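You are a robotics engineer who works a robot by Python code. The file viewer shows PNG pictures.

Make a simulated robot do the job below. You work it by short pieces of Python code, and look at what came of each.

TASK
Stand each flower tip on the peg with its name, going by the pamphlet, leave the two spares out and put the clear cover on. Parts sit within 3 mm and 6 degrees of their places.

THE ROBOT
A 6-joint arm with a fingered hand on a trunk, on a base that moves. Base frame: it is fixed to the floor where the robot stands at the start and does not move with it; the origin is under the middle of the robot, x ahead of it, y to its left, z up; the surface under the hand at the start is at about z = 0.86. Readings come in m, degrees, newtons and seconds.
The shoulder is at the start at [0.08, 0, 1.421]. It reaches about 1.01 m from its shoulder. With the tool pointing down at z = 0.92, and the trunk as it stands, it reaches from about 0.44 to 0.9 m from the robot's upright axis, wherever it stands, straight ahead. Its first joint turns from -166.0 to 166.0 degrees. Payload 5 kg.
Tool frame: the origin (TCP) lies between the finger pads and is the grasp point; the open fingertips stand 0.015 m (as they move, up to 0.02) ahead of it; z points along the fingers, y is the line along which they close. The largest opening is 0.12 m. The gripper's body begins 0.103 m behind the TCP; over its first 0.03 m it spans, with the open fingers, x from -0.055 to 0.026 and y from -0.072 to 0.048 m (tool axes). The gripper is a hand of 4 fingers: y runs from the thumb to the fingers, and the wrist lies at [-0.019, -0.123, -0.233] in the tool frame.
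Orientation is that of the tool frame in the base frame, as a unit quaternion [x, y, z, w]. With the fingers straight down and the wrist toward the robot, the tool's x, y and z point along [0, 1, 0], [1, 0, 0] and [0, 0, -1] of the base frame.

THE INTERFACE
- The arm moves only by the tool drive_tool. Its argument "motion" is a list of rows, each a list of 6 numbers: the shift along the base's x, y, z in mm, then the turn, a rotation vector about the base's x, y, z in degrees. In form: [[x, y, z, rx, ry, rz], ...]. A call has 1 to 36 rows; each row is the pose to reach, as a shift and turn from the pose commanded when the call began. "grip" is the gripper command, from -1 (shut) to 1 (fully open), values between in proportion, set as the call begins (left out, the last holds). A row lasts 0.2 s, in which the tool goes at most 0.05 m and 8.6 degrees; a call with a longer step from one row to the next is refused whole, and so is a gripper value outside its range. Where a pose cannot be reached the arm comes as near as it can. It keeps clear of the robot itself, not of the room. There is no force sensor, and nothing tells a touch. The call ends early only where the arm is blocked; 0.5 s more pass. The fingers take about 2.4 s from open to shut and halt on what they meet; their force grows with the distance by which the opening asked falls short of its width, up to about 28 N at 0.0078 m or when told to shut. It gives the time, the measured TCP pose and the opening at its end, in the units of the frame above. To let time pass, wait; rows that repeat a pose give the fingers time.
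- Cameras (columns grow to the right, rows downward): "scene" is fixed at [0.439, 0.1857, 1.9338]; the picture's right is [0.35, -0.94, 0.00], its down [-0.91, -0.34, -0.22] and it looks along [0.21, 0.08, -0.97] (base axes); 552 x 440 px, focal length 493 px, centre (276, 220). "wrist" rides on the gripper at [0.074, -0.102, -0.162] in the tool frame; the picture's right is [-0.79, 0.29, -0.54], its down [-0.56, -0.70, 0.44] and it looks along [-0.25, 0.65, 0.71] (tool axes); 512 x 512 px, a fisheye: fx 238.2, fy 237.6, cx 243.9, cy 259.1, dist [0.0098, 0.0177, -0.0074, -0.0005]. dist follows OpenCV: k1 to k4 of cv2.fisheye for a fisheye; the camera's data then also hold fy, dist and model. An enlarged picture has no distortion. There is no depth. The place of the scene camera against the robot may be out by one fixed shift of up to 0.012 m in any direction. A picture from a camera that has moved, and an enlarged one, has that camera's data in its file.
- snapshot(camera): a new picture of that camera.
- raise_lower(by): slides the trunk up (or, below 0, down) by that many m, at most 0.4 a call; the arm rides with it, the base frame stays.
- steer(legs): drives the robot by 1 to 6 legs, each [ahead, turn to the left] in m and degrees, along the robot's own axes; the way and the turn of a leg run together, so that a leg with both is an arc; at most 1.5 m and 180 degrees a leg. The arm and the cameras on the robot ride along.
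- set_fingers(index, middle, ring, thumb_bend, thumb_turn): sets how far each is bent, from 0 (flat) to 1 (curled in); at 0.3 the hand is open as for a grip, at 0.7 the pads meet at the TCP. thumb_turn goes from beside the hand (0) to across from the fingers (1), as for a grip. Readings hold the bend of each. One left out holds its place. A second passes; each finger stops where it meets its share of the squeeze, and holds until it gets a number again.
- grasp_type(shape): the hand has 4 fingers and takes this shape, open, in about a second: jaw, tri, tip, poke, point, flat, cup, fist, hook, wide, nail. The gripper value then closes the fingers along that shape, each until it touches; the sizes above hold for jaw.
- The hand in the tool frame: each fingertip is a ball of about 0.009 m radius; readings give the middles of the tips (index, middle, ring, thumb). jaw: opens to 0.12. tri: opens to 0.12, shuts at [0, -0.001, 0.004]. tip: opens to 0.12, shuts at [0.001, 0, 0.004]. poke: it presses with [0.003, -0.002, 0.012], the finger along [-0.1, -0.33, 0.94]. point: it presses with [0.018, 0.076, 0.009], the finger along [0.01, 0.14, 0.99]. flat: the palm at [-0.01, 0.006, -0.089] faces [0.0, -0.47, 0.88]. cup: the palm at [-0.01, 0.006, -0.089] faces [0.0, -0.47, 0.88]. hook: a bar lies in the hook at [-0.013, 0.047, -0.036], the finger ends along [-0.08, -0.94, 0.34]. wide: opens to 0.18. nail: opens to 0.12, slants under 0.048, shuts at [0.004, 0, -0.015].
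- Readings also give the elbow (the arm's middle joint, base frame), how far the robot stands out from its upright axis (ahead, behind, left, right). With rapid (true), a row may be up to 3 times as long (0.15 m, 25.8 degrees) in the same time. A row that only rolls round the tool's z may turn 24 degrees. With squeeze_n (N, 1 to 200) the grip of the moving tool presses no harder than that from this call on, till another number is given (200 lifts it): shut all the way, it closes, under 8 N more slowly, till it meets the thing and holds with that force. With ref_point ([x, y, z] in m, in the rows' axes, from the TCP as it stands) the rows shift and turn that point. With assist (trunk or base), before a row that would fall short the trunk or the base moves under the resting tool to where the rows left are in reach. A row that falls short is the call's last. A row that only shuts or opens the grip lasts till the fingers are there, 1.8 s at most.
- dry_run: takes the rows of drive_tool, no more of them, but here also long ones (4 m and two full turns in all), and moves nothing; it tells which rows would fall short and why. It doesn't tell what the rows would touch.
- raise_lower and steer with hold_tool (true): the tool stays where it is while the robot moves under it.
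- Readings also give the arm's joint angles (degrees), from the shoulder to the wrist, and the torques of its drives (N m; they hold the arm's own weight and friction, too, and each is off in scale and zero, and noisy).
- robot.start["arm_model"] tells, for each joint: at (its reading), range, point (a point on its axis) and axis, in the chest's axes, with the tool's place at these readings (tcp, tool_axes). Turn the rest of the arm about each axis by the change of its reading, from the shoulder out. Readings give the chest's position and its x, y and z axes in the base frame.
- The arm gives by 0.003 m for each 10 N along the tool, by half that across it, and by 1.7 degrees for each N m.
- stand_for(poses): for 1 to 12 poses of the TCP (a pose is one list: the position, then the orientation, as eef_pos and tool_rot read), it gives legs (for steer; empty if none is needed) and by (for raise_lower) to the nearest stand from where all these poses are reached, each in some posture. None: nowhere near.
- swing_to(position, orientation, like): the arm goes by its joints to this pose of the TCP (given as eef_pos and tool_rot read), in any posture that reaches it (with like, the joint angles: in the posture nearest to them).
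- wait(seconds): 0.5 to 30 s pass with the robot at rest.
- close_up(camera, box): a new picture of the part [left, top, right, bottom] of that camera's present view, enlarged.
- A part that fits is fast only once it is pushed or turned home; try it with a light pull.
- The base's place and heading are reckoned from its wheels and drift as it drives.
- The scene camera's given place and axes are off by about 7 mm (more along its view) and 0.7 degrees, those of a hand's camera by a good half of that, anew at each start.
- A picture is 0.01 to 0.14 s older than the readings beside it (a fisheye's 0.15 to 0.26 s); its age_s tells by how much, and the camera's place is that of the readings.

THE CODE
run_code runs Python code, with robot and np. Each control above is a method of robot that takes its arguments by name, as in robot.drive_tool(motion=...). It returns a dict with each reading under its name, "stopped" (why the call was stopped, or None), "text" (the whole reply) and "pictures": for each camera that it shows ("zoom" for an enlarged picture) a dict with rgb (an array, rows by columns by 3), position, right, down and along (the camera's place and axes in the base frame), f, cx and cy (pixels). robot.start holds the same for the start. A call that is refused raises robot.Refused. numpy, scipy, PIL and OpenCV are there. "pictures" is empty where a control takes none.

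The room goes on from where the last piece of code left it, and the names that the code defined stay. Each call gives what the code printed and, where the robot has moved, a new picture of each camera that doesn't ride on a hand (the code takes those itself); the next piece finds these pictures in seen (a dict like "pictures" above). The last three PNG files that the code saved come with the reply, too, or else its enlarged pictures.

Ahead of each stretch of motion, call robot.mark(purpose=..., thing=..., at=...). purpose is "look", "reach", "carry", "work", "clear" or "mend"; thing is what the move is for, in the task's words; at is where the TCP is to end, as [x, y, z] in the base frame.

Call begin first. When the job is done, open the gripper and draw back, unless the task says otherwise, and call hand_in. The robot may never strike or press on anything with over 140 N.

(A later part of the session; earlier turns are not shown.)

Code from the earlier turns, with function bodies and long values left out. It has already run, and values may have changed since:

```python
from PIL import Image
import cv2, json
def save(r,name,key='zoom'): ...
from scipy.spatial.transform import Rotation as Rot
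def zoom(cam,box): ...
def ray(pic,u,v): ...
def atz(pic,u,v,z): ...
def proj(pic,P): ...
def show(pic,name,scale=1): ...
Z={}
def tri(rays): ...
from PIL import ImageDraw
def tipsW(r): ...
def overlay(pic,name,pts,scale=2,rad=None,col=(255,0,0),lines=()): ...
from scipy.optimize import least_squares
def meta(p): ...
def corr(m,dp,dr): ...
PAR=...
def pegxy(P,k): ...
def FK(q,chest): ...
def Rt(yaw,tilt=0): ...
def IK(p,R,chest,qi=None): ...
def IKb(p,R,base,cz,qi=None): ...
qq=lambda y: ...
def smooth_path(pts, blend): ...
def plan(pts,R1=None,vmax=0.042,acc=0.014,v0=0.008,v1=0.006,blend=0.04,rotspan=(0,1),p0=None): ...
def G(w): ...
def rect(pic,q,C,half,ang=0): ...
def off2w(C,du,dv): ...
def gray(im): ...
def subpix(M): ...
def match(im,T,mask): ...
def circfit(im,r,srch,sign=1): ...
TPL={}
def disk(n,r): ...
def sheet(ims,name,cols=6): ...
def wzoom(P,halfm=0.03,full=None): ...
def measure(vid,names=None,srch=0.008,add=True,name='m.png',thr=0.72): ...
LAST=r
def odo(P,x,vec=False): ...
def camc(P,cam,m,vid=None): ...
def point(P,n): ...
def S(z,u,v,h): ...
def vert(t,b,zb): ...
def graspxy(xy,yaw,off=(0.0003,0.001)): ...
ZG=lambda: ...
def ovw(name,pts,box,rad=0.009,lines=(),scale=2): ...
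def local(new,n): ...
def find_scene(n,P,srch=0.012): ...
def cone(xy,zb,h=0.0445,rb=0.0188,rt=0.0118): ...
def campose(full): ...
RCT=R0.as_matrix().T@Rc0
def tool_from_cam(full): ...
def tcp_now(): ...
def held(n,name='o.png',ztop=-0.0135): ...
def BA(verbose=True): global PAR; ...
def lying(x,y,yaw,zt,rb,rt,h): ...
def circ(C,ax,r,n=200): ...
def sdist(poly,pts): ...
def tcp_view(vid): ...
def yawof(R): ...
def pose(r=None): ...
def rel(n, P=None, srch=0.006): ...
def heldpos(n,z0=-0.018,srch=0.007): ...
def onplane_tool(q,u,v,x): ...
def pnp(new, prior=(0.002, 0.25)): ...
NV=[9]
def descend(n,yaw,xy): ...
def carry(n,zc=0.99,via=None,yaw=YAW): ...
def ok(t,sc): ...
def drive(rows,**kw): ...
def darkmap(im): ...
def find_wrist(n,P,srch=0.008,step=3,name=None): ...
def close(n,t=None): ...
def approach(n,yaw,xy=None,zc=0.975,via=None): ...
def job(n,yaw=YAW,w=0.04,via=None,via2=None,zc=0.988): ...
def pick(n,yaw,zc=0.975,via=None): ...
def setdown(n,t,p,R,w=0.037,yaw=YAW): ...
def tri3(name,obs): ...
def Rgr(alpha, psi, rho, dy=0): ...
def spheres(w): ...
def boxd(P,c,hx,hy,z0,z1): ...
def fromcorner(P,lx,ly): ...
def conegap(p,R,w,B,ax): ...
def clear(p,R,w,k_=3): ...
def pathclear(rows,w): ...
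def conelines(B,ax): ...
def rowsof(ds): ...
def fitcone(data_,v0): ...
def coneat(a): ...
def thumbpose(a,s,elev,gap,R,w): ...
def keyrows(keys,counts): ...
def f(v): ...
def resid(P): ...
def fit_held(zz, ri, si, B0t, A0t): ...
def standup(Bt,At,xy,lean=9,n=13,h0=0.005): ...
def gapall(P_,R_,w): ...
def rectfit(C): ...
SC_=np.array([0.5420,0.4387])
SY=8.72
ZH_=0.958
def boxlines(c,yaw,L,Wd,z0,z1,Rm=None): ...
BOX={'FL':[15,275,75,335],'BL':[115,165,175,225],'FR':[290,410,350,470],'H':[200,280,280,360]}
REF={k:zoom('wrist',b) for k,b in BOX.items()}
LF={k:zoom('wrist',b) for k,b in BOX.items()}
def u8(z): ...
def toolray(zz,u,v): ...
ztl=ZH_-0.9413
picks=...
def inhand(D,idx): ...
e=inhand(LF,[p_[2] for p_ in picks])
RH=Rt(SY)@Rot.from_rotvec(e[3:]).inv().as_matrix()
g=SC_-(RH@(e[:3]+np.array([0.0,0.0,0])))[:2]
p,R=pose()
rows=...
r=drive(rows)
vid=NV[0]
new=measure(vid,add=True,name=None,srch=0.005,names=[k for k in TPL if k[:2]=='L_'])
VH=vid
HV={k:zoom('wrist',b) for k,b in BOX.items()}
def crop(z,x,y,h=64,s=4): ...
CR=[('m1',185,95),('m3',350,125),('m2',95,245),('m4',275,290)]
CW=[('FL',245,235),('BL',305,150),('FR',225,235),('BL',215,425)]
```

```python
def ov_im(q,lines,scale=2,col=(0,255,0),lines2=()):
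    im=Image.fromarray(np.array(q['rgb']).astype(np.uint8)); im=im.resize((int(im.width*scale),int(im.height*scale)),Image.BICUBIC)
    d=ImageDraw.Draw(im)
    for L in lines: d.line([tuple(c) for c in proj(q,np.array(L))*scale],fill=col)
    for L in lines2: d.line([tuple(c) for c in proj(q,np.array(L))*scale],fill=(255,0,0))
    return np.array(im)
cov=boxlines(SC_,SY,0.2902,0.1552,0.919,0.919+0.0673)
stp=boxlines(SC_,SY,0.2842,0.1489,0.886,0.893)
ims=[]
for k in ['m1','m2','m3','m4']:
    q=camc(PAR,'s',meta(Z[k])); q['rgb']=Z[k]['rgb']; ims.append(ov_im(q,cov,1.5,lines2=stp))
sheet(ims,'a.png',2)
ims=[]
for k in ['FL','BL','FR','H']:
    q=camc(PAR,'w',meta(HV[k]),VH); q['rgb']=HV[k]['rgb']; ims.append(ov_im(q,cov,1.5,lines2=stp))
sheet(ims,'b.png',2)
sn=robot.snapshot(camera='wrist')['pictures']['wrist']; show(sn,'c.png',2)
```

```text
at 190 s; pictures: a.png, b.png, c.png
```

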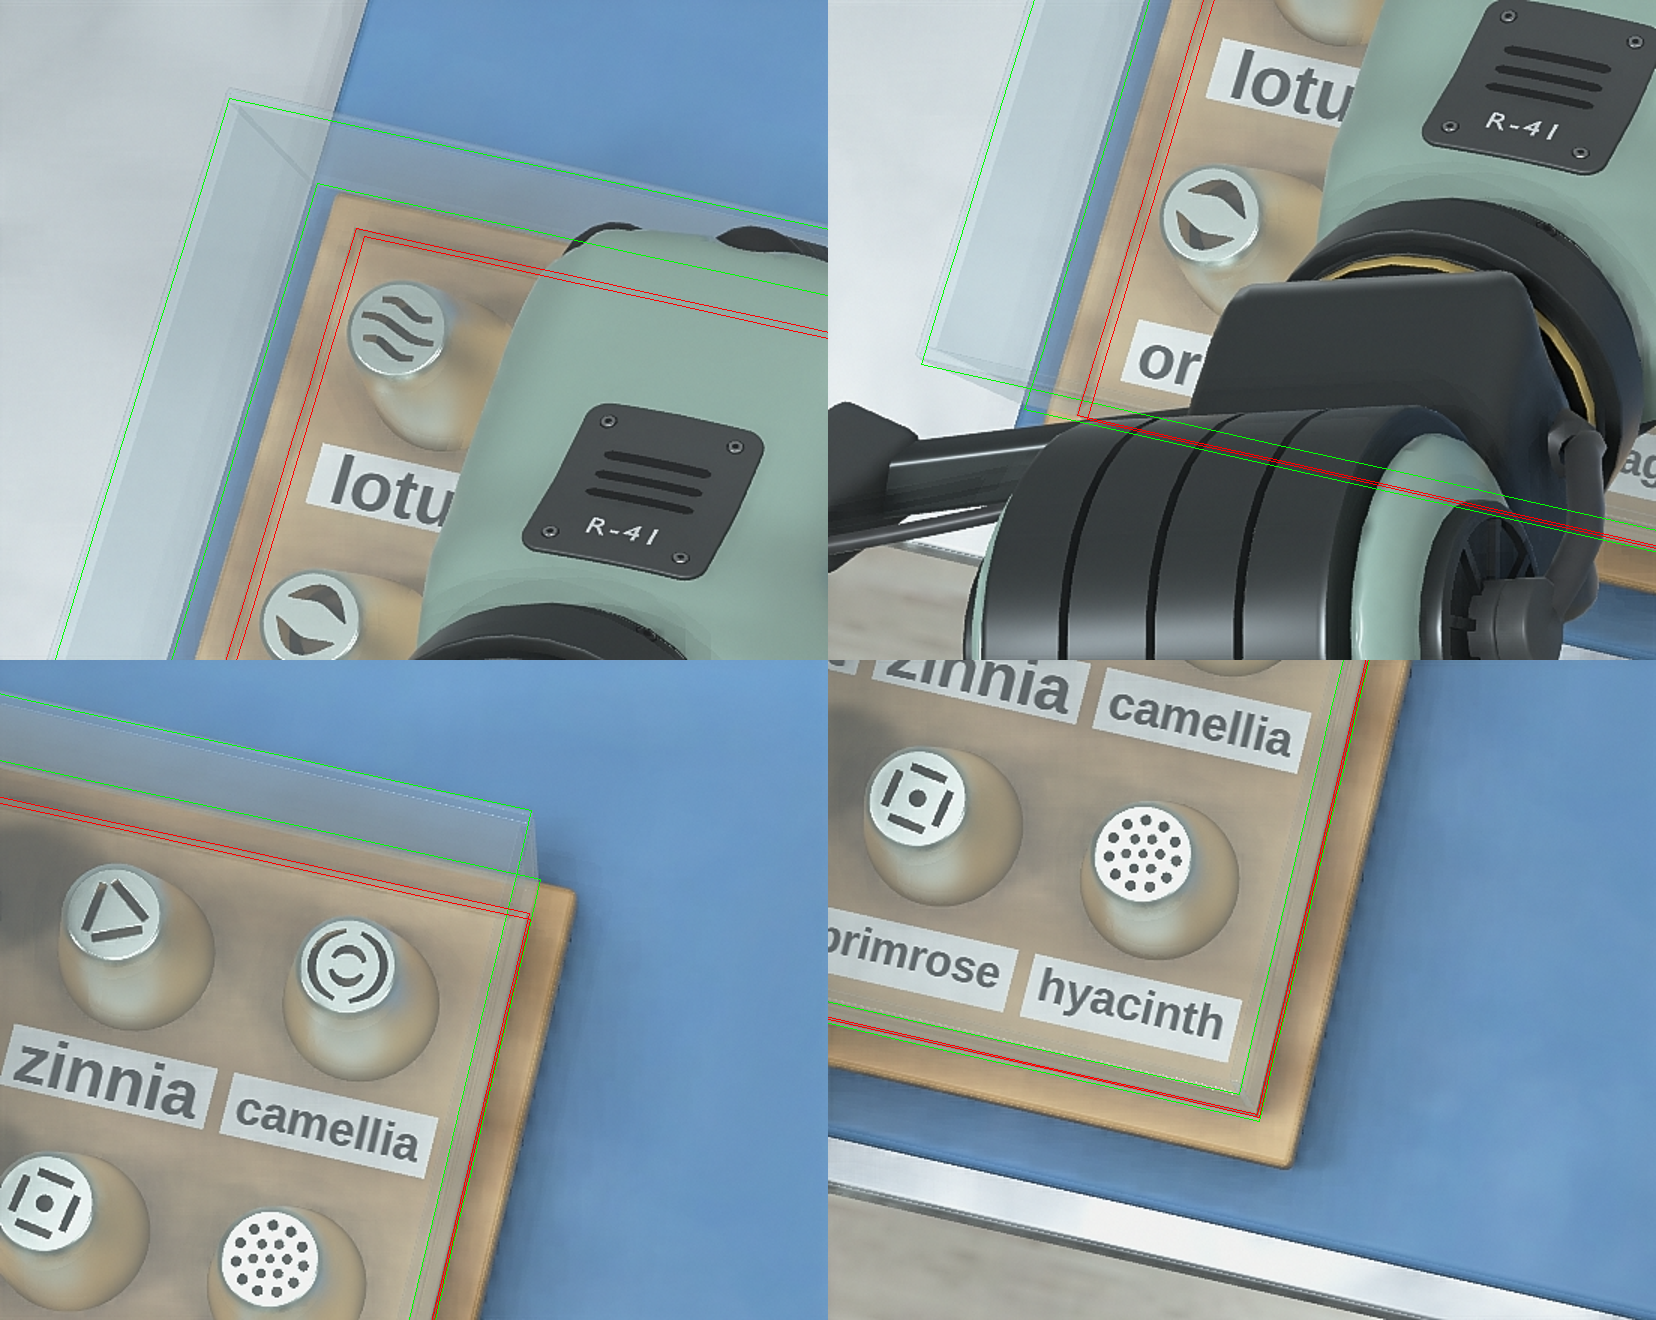

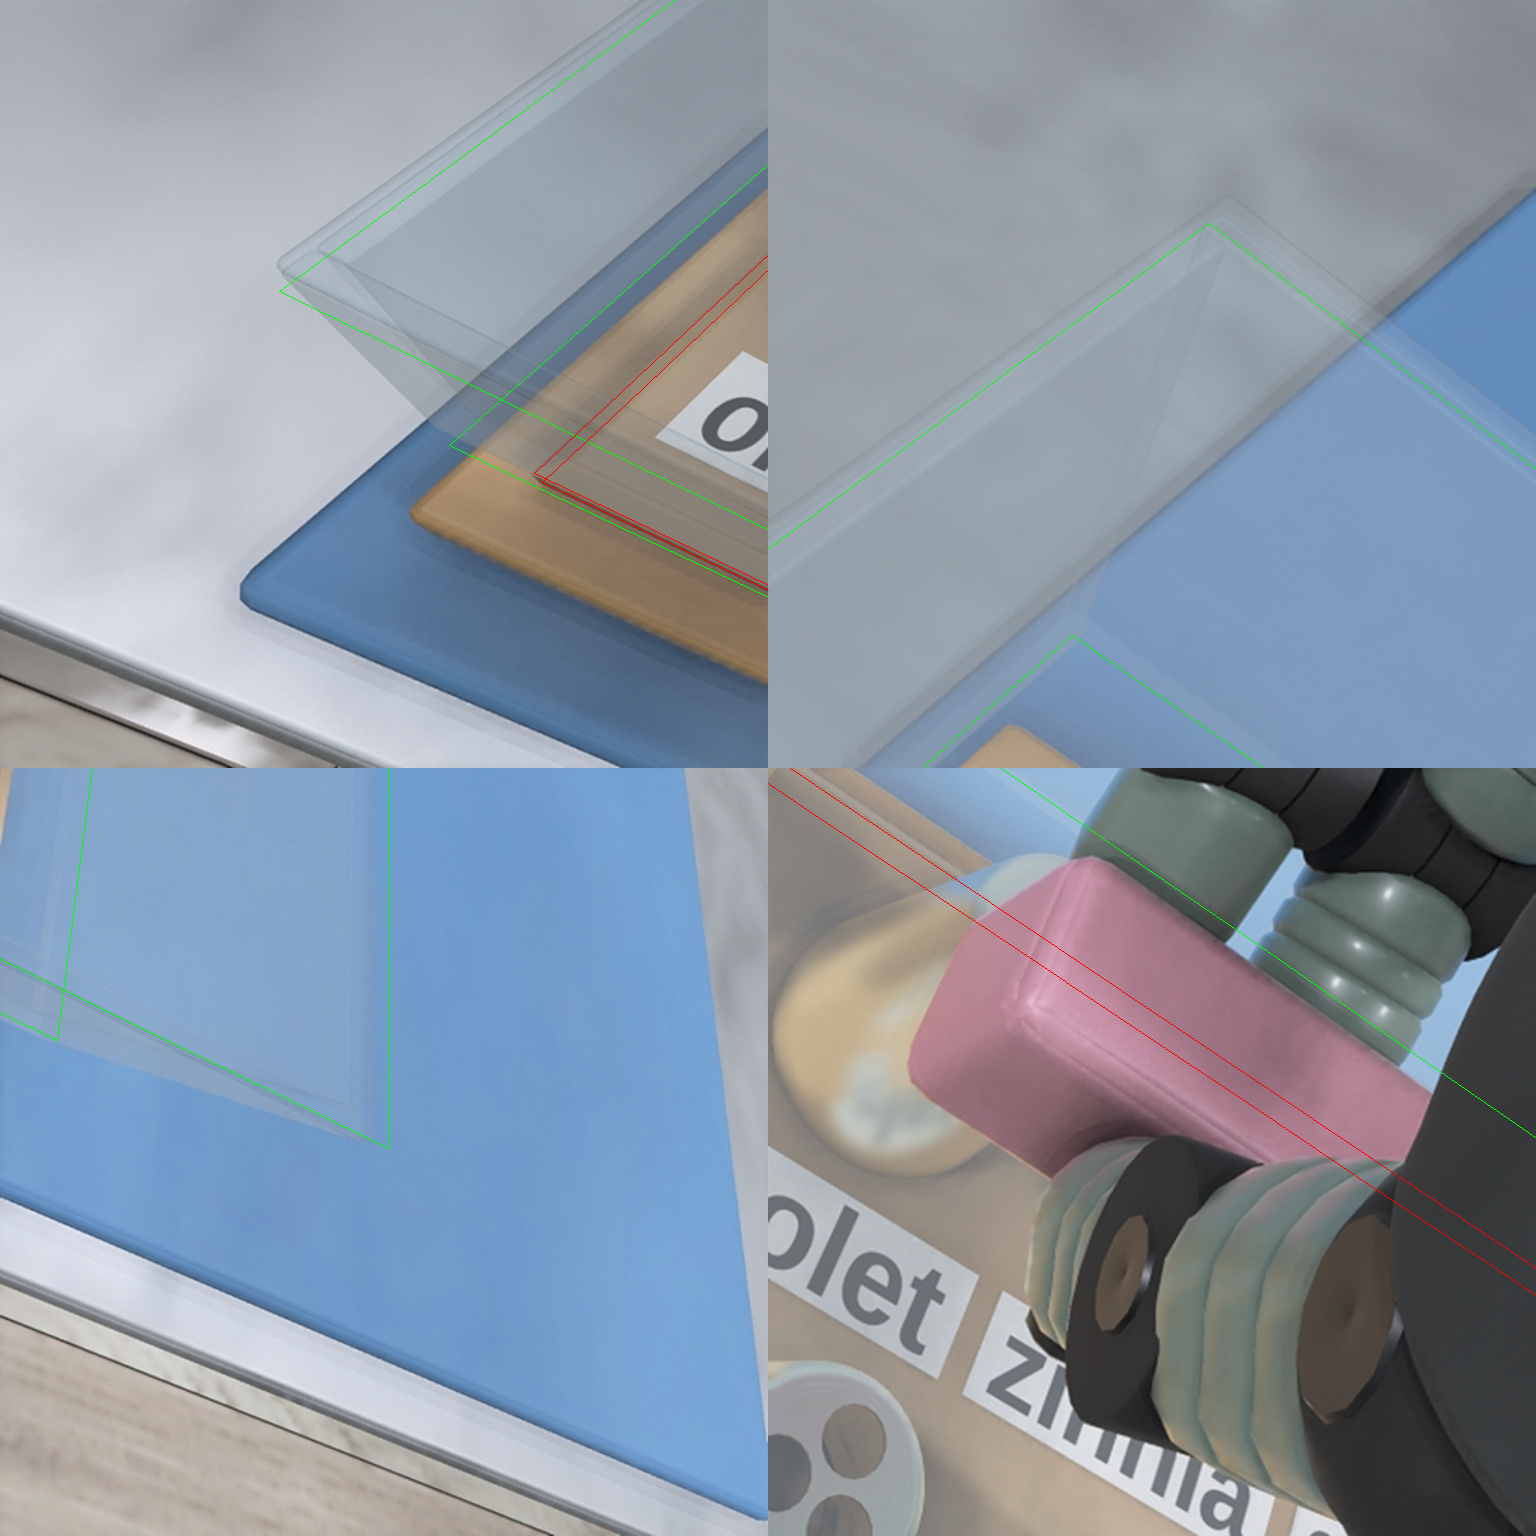

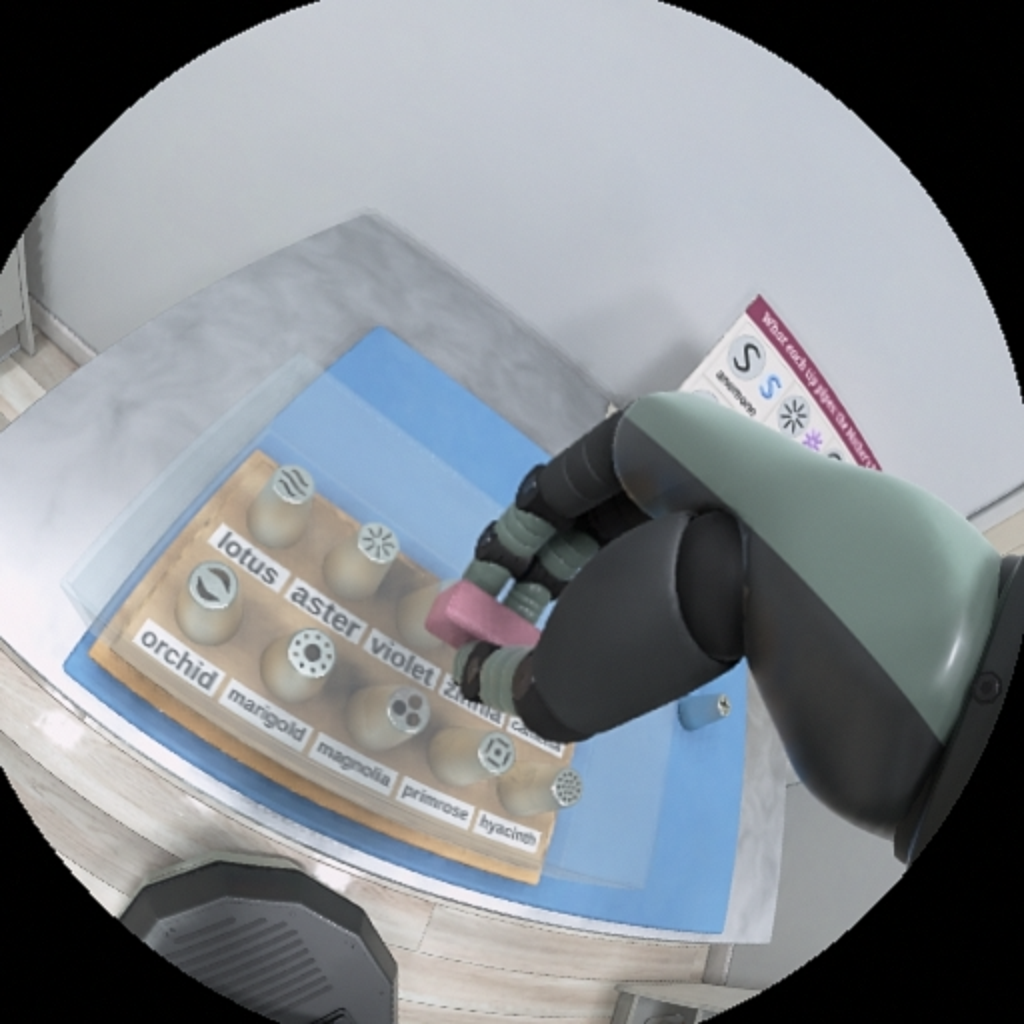

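```python
Lc,Wc,Hc=0.2902,0.1552,0.0673
def cpt(sx,sy,top,inn=0): return np.array([sx*(Wc/2-inn),sy*(Lc/2-inn),Hc*top])
obs=[('s',Z['m1'],(153,58),cpt(1,1,1)),('s',Z['m3'],(355,101),cpt(1,-1,1)),('s',Z['m3'],(359,145),cpt(1,-1,0)),('s',Z['m2'],(58,238),cpt(-1,1,1)),('s',Z['m4'],(285,306),cpt(-1,-1,0)),
('w',HV['FL'],(185,177),cpt(-1,1,1)),('w',HV['FL'],(290,284),cpt(-1,1,0)),('w',HV['BL'],(306,130),cpt(1,1,1)),('w',HV['FR'],(249,250),cpt(-1,-1,1))]
def fitcover(obs,vid,z0):
    R0=Rot.from_euler('z',SY,degrees=True)
    rs=[ray(camc(PAR,c,meta(p),vid if c=='w' else None),*uv) for c,p,uv,_ in obs]
    def f(e):
        R=Rot.from_rotvec(e[3:])*R0
        return np.concatenate([np.cross(R.apply(o[3])+np.r_[SC_,z0]+e[:3]-a,d) for o,(a,d) in zip(obs,rs)])*1000
    s=least_squares(f,np.zeros(6),x_scale=0.001)
    print('shift',(s.x[:3]*1000).round(1),'turn',np.degrees(s.x[3:]).round(2),'res',np.linalg.norm(s.fun.reshape(-1,3),axis=1).round(1)); return s.x
e=fitcover(obs,VH,0.919)
fitcover(obs[:5],VH,0.919); fitcover(obs[5:],VH,0.919)
print(LAST['text'] if isinstance(LAST,dict) else LAST[0]['text'])
```

```text
shift [0.6 1.4 0.7] turn [ 1.06  0.12 -0.19] res [0.5 0.1 0.5 0.3 0.4 0.2 0.5 0.2 0.3]
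shift [0.8 1.  1.7] turn [ 0.78 -0.22 -0.28] res [0.4 0.2 0.2 0.3 0.2]
shift [0.1 1.5 0.5] turn [ 1.13  0.41 -0.23] res [0.1 0.  0.1 0. ]
t: 190.2
eef_pos: [0.5416, 0.4408, 1.0043]
tool_rot: [0.645, 0.765, 0.001, 0.008]
width: 0.0171
shape: tri
bend: [0.65, 0.64, 1.0, 0.65, 1.0]
fingertips: [[0.0103, 0.0182, 0.0046], [-0.0115, 0.0168, 0.0048], [-0.0337, -0.0049, -0.0775], [0.0002, -0.0155, 0.003]]
joint angles: [25.6, 6.6, 0.0, 128.7, -14.9, -99.9, 16.1]
joint torques: [0.21, 16.28, 0.36, 11.54, -0.39, 1.65, 0.35]
elbow: [0.1981, 0.2576, 1.0212]
joints allow a turn about the tool's z of: [40.0, -80.0]
trunk travel left (down, up): [-0.7, 0.14]
robot x, y, heading: [0.0865, 0.1424, 59.0]
stands out: [0.545, 0.296, 0.338, 0.338]
chest position: [0.0852, 0.1414, 1.4206]
chest axes: [[0.5166, 0.8562, -0.0003], [-0.8562, 0.5166, 0.0002], [0.0003, 0.0001, 1.0]]
at 190 s; pictures: none, as the robot has not moved
```

```python
p,R=pose()
dR=Rot.from_rotvec(np.radians([-1.0,-0.1,0.19]))
rim=np.r_[SC_,0.919]+e[:3]
tcp_new=np.r_[SC_,0.886]+dR.apply(p-rim)
print(tcp_new)
R1=(dR*R).as_matrix()
end=tcp_new-[0,0,0.001]
robot.mark(purpose='carry',thing='clear cover',at=[float(x) for x in end.round(4)])
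zs=[0.999,0.993,0.987,0.982,0.978,0.9745,0.9715,0.9695,end[2]]
rows=[]
for i,z in enumerate(zs):
    f=min(1,(i+1)/3)
    xy=p[:2]+(end[:2]-p[:2])*f
    rows.append(np.r_[(xy-p[:2])*1000,(z-p[2])*1000,np.array([-1.0,-0.1,0.19])*f].round(2).tolist())
print(rows)
r=drive(rows)
print(LAST['text'] if isinstance(LAST,dict) else LAST[0]['text'])
cov=boxlines(SC_,SY,0.2902,0.1552,0.886,0.886+0.0673)
def boxof(pic,cam='scene'):
    f0,cx,cy,w,h=(493,276,220,552,440)
    s=pic['f']/f0; l=cx-pic['cx']/s; t=cy-pic['cy']/s
    return [round(l),round(t),round(l+w/s),round(t+h/s)]
ims=[]
for k in ['m1','m2','m3','m4']:
    Z[k+'s']=zoom('scene',boxof(Z[k]))
    q=camc(PAR,'s',meta(Z[k+'s'])); q['rgb']=Z[k+'s']['rgb']; ims.append(ov_im(q,cov,1.5))
sheet(ims,'a.png',2)
sn=robot.snapshot(camera='wrist')['pictures']['wrist']; show(sn,'c.png',2)
```

```text
[0.54095409 0.43886648 0.96928535]
[[-0.25, 0.01, -4.0, -0.33, -0.03, 0.06], [-0.51, 0.03, -10.0, -0.67, -0.07, 0.13], [-0.76, 0.04, -16.0, -1.0, -0.1, 0.19], [-0.76, 0.04, -21.0, -1.0, -0.1, 0.19], [-0.76, 0.04, -25.0, -1.0, -0.1, 0.19], [-0.76, 0.04, -28.5, -1.0, -0.1, 0.19], [-0.76, 0.04, -31.5, -1.0, -0.1, 0.19], [-0.76, 0.04, -33.5, -1.0, -0.1, 0.19], [-0.76, 0.04, -34.71, -1.0, -0.1, 0.19]]
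rows 9 t 192.0 pos [0.5408, 0.4401, 0.9726] rot [-1.38 -1.05  9.65] w 0.0167 stopped None chest z 1.4209
   cmd [0.541  0.4389 0.9683] read-cmd [-0.2  1.2  4.3]
t: 192.0
eef_pos: [0.5408, 0.4401, 0.9726]
tool_rot: [0.645, 0.764, -0.002, 0.015]
width: 0.0167
shape: tri
bend: [0.65, 0.65, 1.0, 0.65, 1.0]
fingertips: [[0.0103, 0.0182, 0.0046], [-0.0115, 0.0168, 0.0048], [-0.0337, -0.0049, -0.0775], [0.0002, -0.0155, 0.003]]
joint angles: [25.0, 3.8, 0.0, 125.9, -15.8, -94.5, 17.3]
joint torques: [0.37, 11.78, 0.08, 7.59, -0.24, 0.82, 0.35]
elbow: [0.1792, 0.2467, 1.0146]
joints allow a turn about the tool's z of: [50.0, -90.0]
trunk travel left (down, up): [-0.7, 0.14]
robot x, y, heading: [0.0865, 0.1424, 59.0]
stands out: [0.545, 0.296, 0.338, 0.338]
chest position: [0.0848, 0.141, 1.4209]
chest axes: [[0.5166, 0.8562, 0.0003], [-0.8562, 0.5166, -0.0002], [-0.0003, -0.0002, 1.0]]
at 192 s; pictures: scene, a.png, c.png
```

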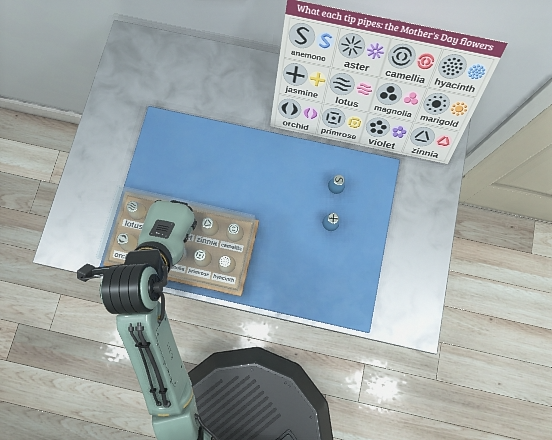

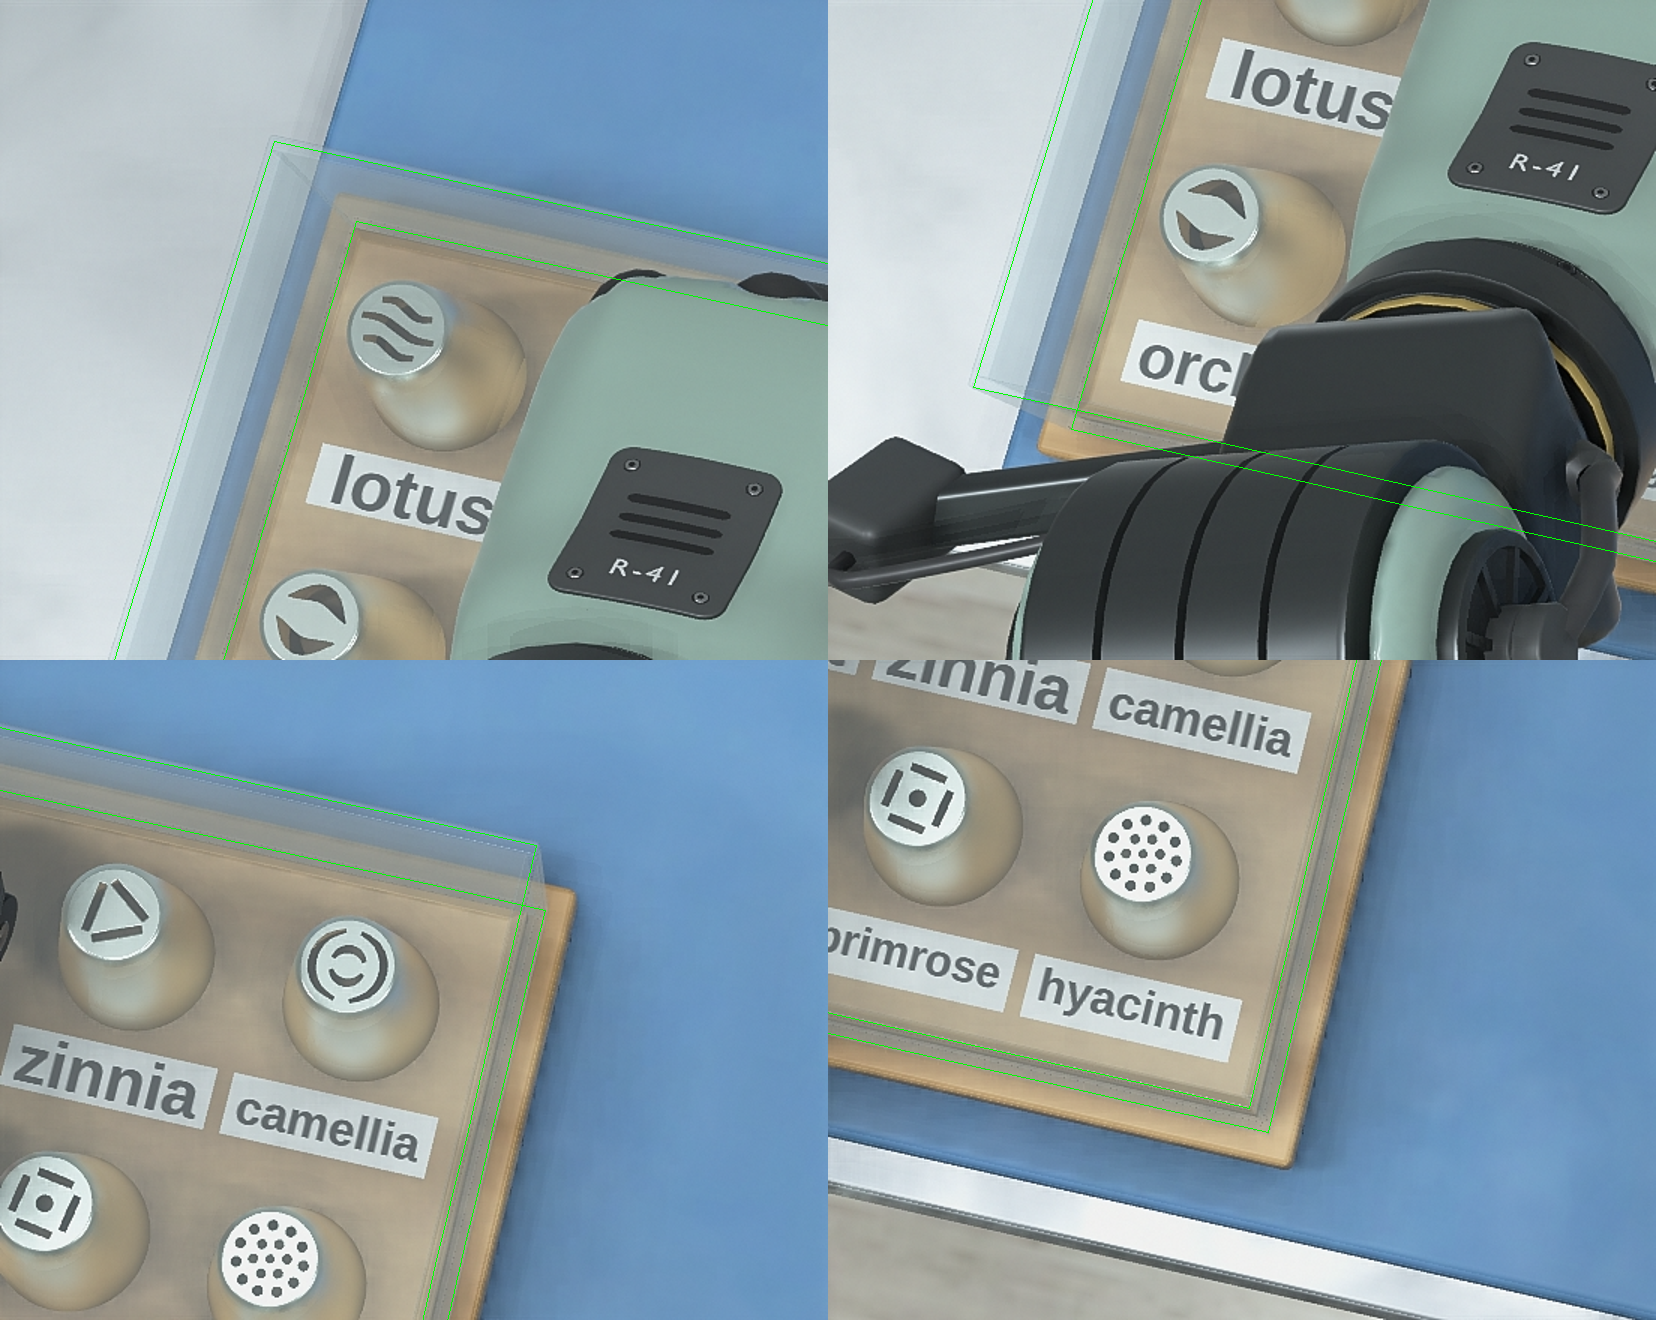

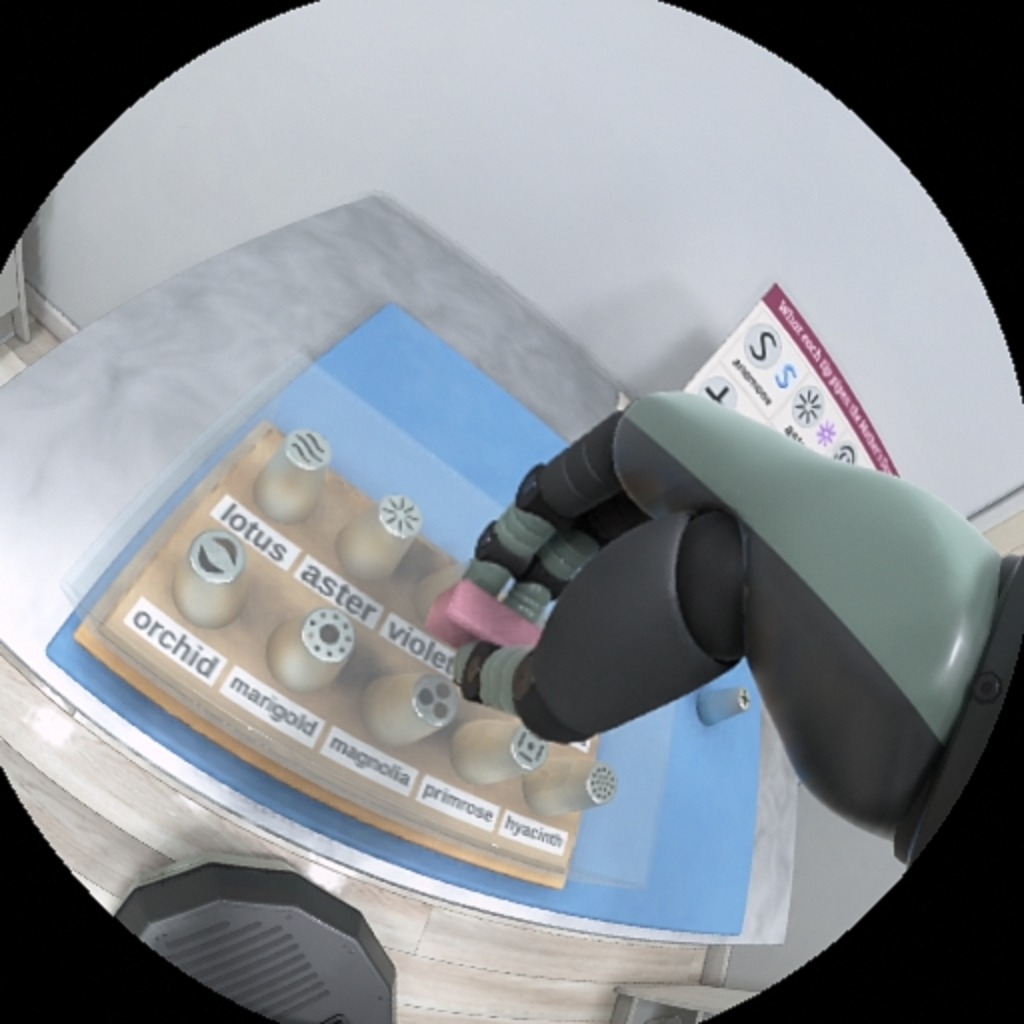

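```python
SV={}
SV['FL']=zoom('wrist',[20,275,110,365]); SV['FR']=zoom('wrist',[245,385,335,475]); SV['BL']=zoom('wrist',[100,165,190,255]); SV['FM']=zoom('wrist',[120,350,210,440])
sheet([cv2.resize(u8(SV[k]) if False else np.array(SV[k]['rgb']).astype(np.uint8),None,fx=1.6,fy=1.6,interpolation=cv2.INTER_CUBIC) for k in SV],'a.png',2)
print(NV, [k for k in PAR if not k.startswith('v')])
```

```text
[26] ['s_p', 's_r', 'w_p', 'w_r', 'ztop', 'zmat', 'zpeg', 'zlab', 'board', 'xy_lotus', 'xy_violet', 'xy_camellia', 'xy_magnolia', 'xy_anemone', 'xy_zinnia', 'xy_jasmine', 'xy_primrose', 'xy_marigold', 'xy_hyacinth', 'xy_aster', 'xy_orchid', 'L_lot1', 'L_lot2', 'L_lot3', 'L_lot4', 'L_ast1', 'L_ast4', 'L_orc1', 'L_orc2', 'L_orc3', 'L_orc4', 'L_mar4', 'L_lotus', 'L_aster', 'L_zinnia', 'L_camellia', 'L_orchid', 'L_marigold', 'L_magnolia', 'L_primrose', 'L_hyacinth', 'odo']
at 192 s; pictures: a.png
```

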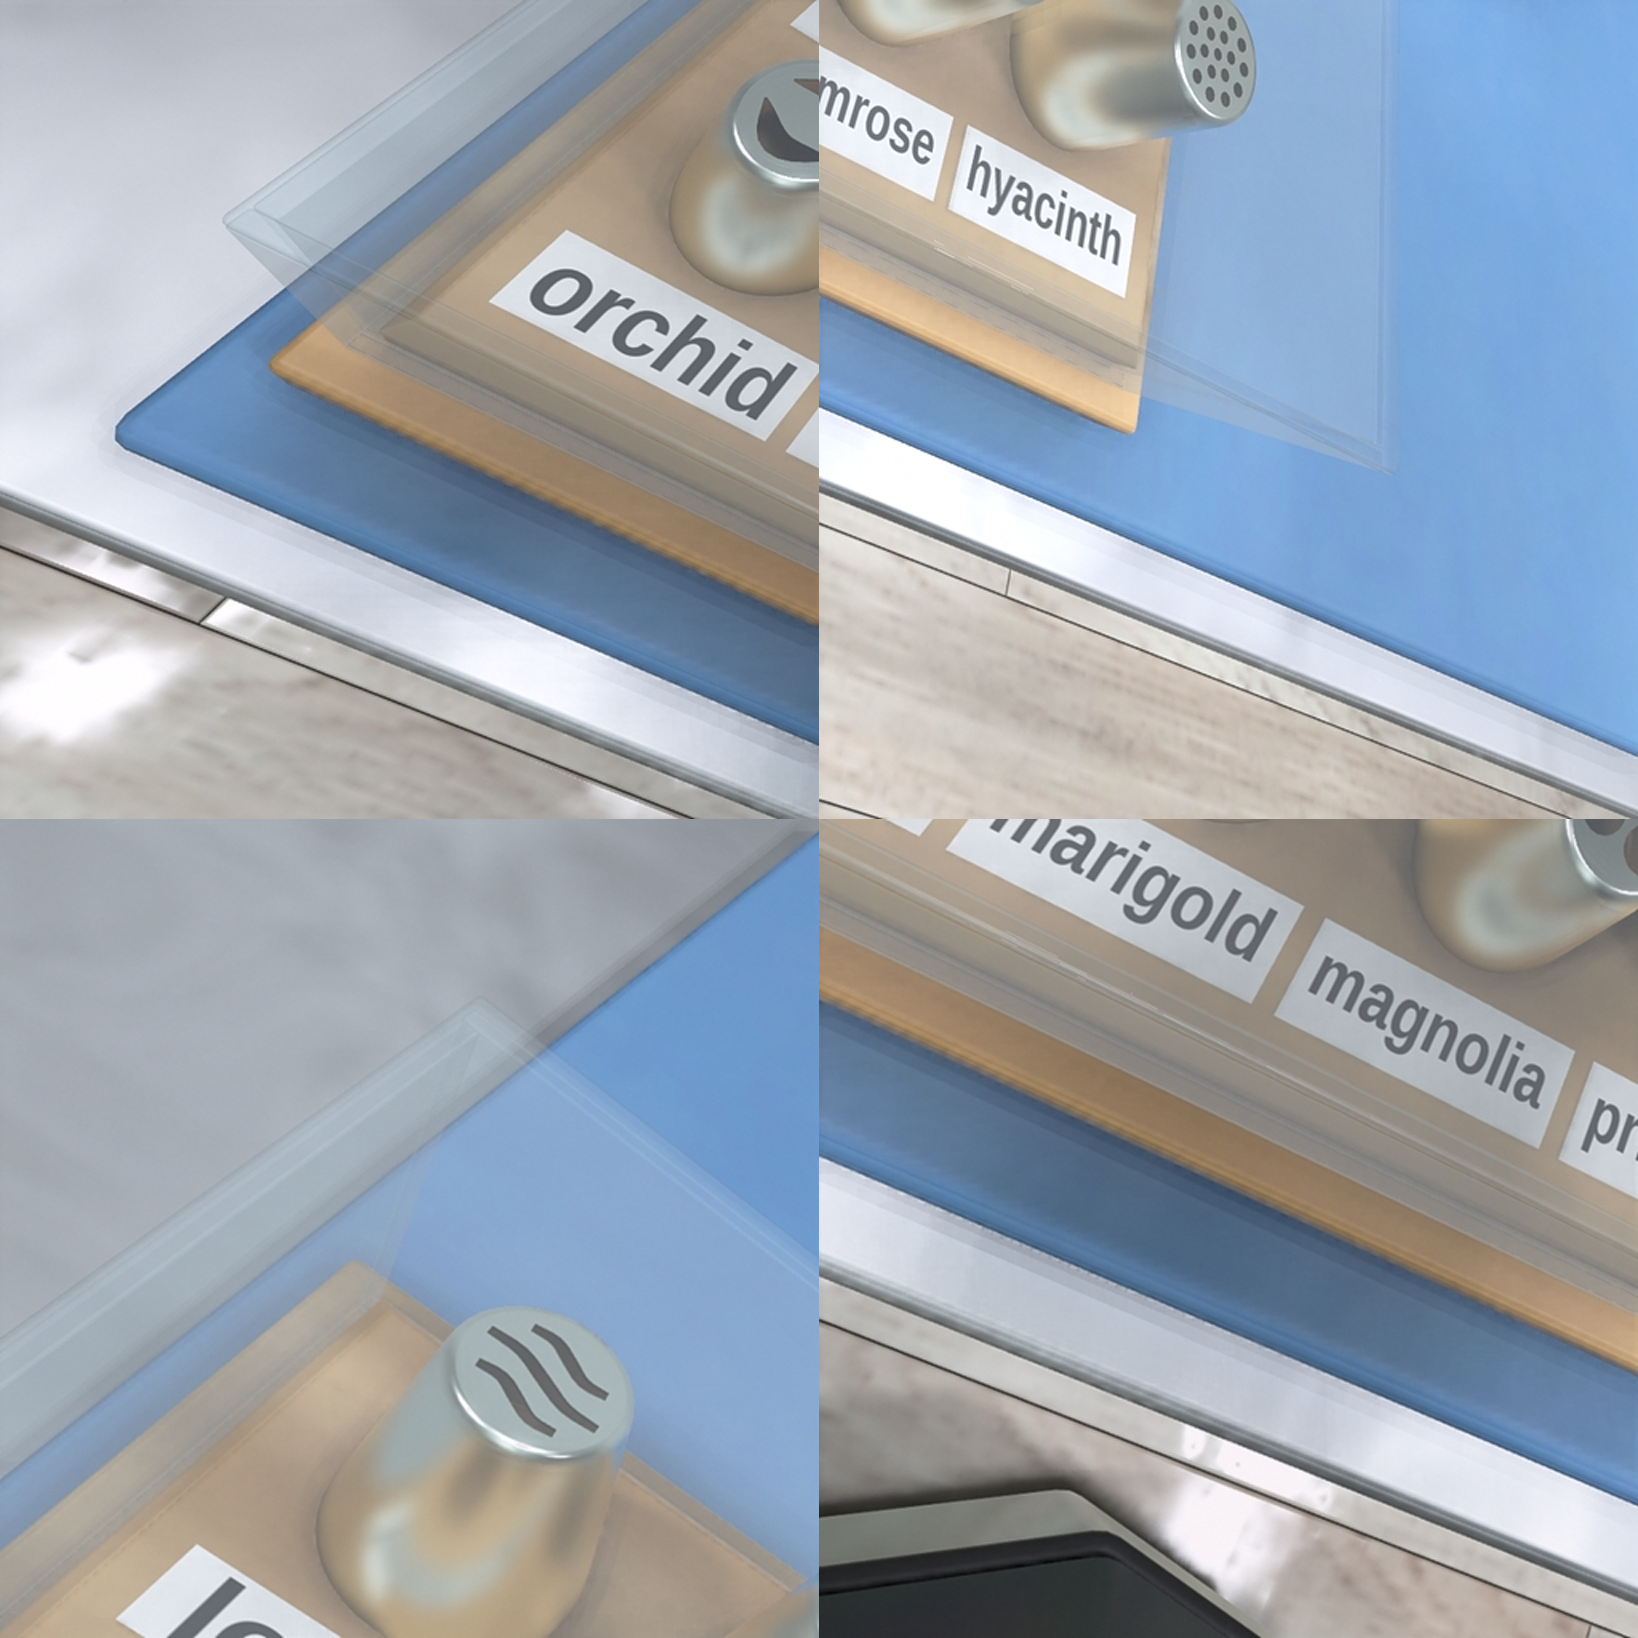

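```python
vid=NV[0]; NV[0]+=1
new=measure(vid,names=['L_lotus','L_aster','L_orchid','L_marigold','L_magnolia','L_primrose','L_hyacinth'],srch=0.005,name=None)
pnp(new); VS=vid
ims=[]
stp=boxlines(SC_,SY,0.2842,0.1489,0.886,0.893)
for k in SV:
    q=camc(PAR,'w',meta(SV[k]),VS); q['rgb']=SV[k]['rgb']; ims.append(ov_im(q,cov,1.6,lines2=stp))
sheet(ims,'a.png',2)
def enh(p,s=2):
    im=np.array(p['rgb']).astype(np.float32); im=cv2.resize(im,None,fx=s,fy=s,interpolation=cv2.INTER_CUBIC)
    return np.clip(im+3*(im-cv2.GaussianBlur(im,(0,0),6)),0,255).astype(np.uint8)
sheet([enh(Z[k+'s'],1.5) for k in ['m1','m2','m3','m4']],'b.png',2)
```

```text
L_lotus(1.0,-0.1;0.97) L_aster(1.0,-0.2;0.92) L_orchid(0.8,-0.1;0.96) L_marigold(0.9,-0.2;0.92) L_magnolia(0.9,-0.3;0.93) L_primrose(0.9,-0.2;0.94) L_hyacinth(1.0,-0.1;0.94) 
pnp [0.5416 0.4393 0.9728] minus cmd [0.6 0.5 4.5] [-1.44 -1.16  9.79] n 7 cost 0.2
at 192 s; pictures: a.png, b.png
```

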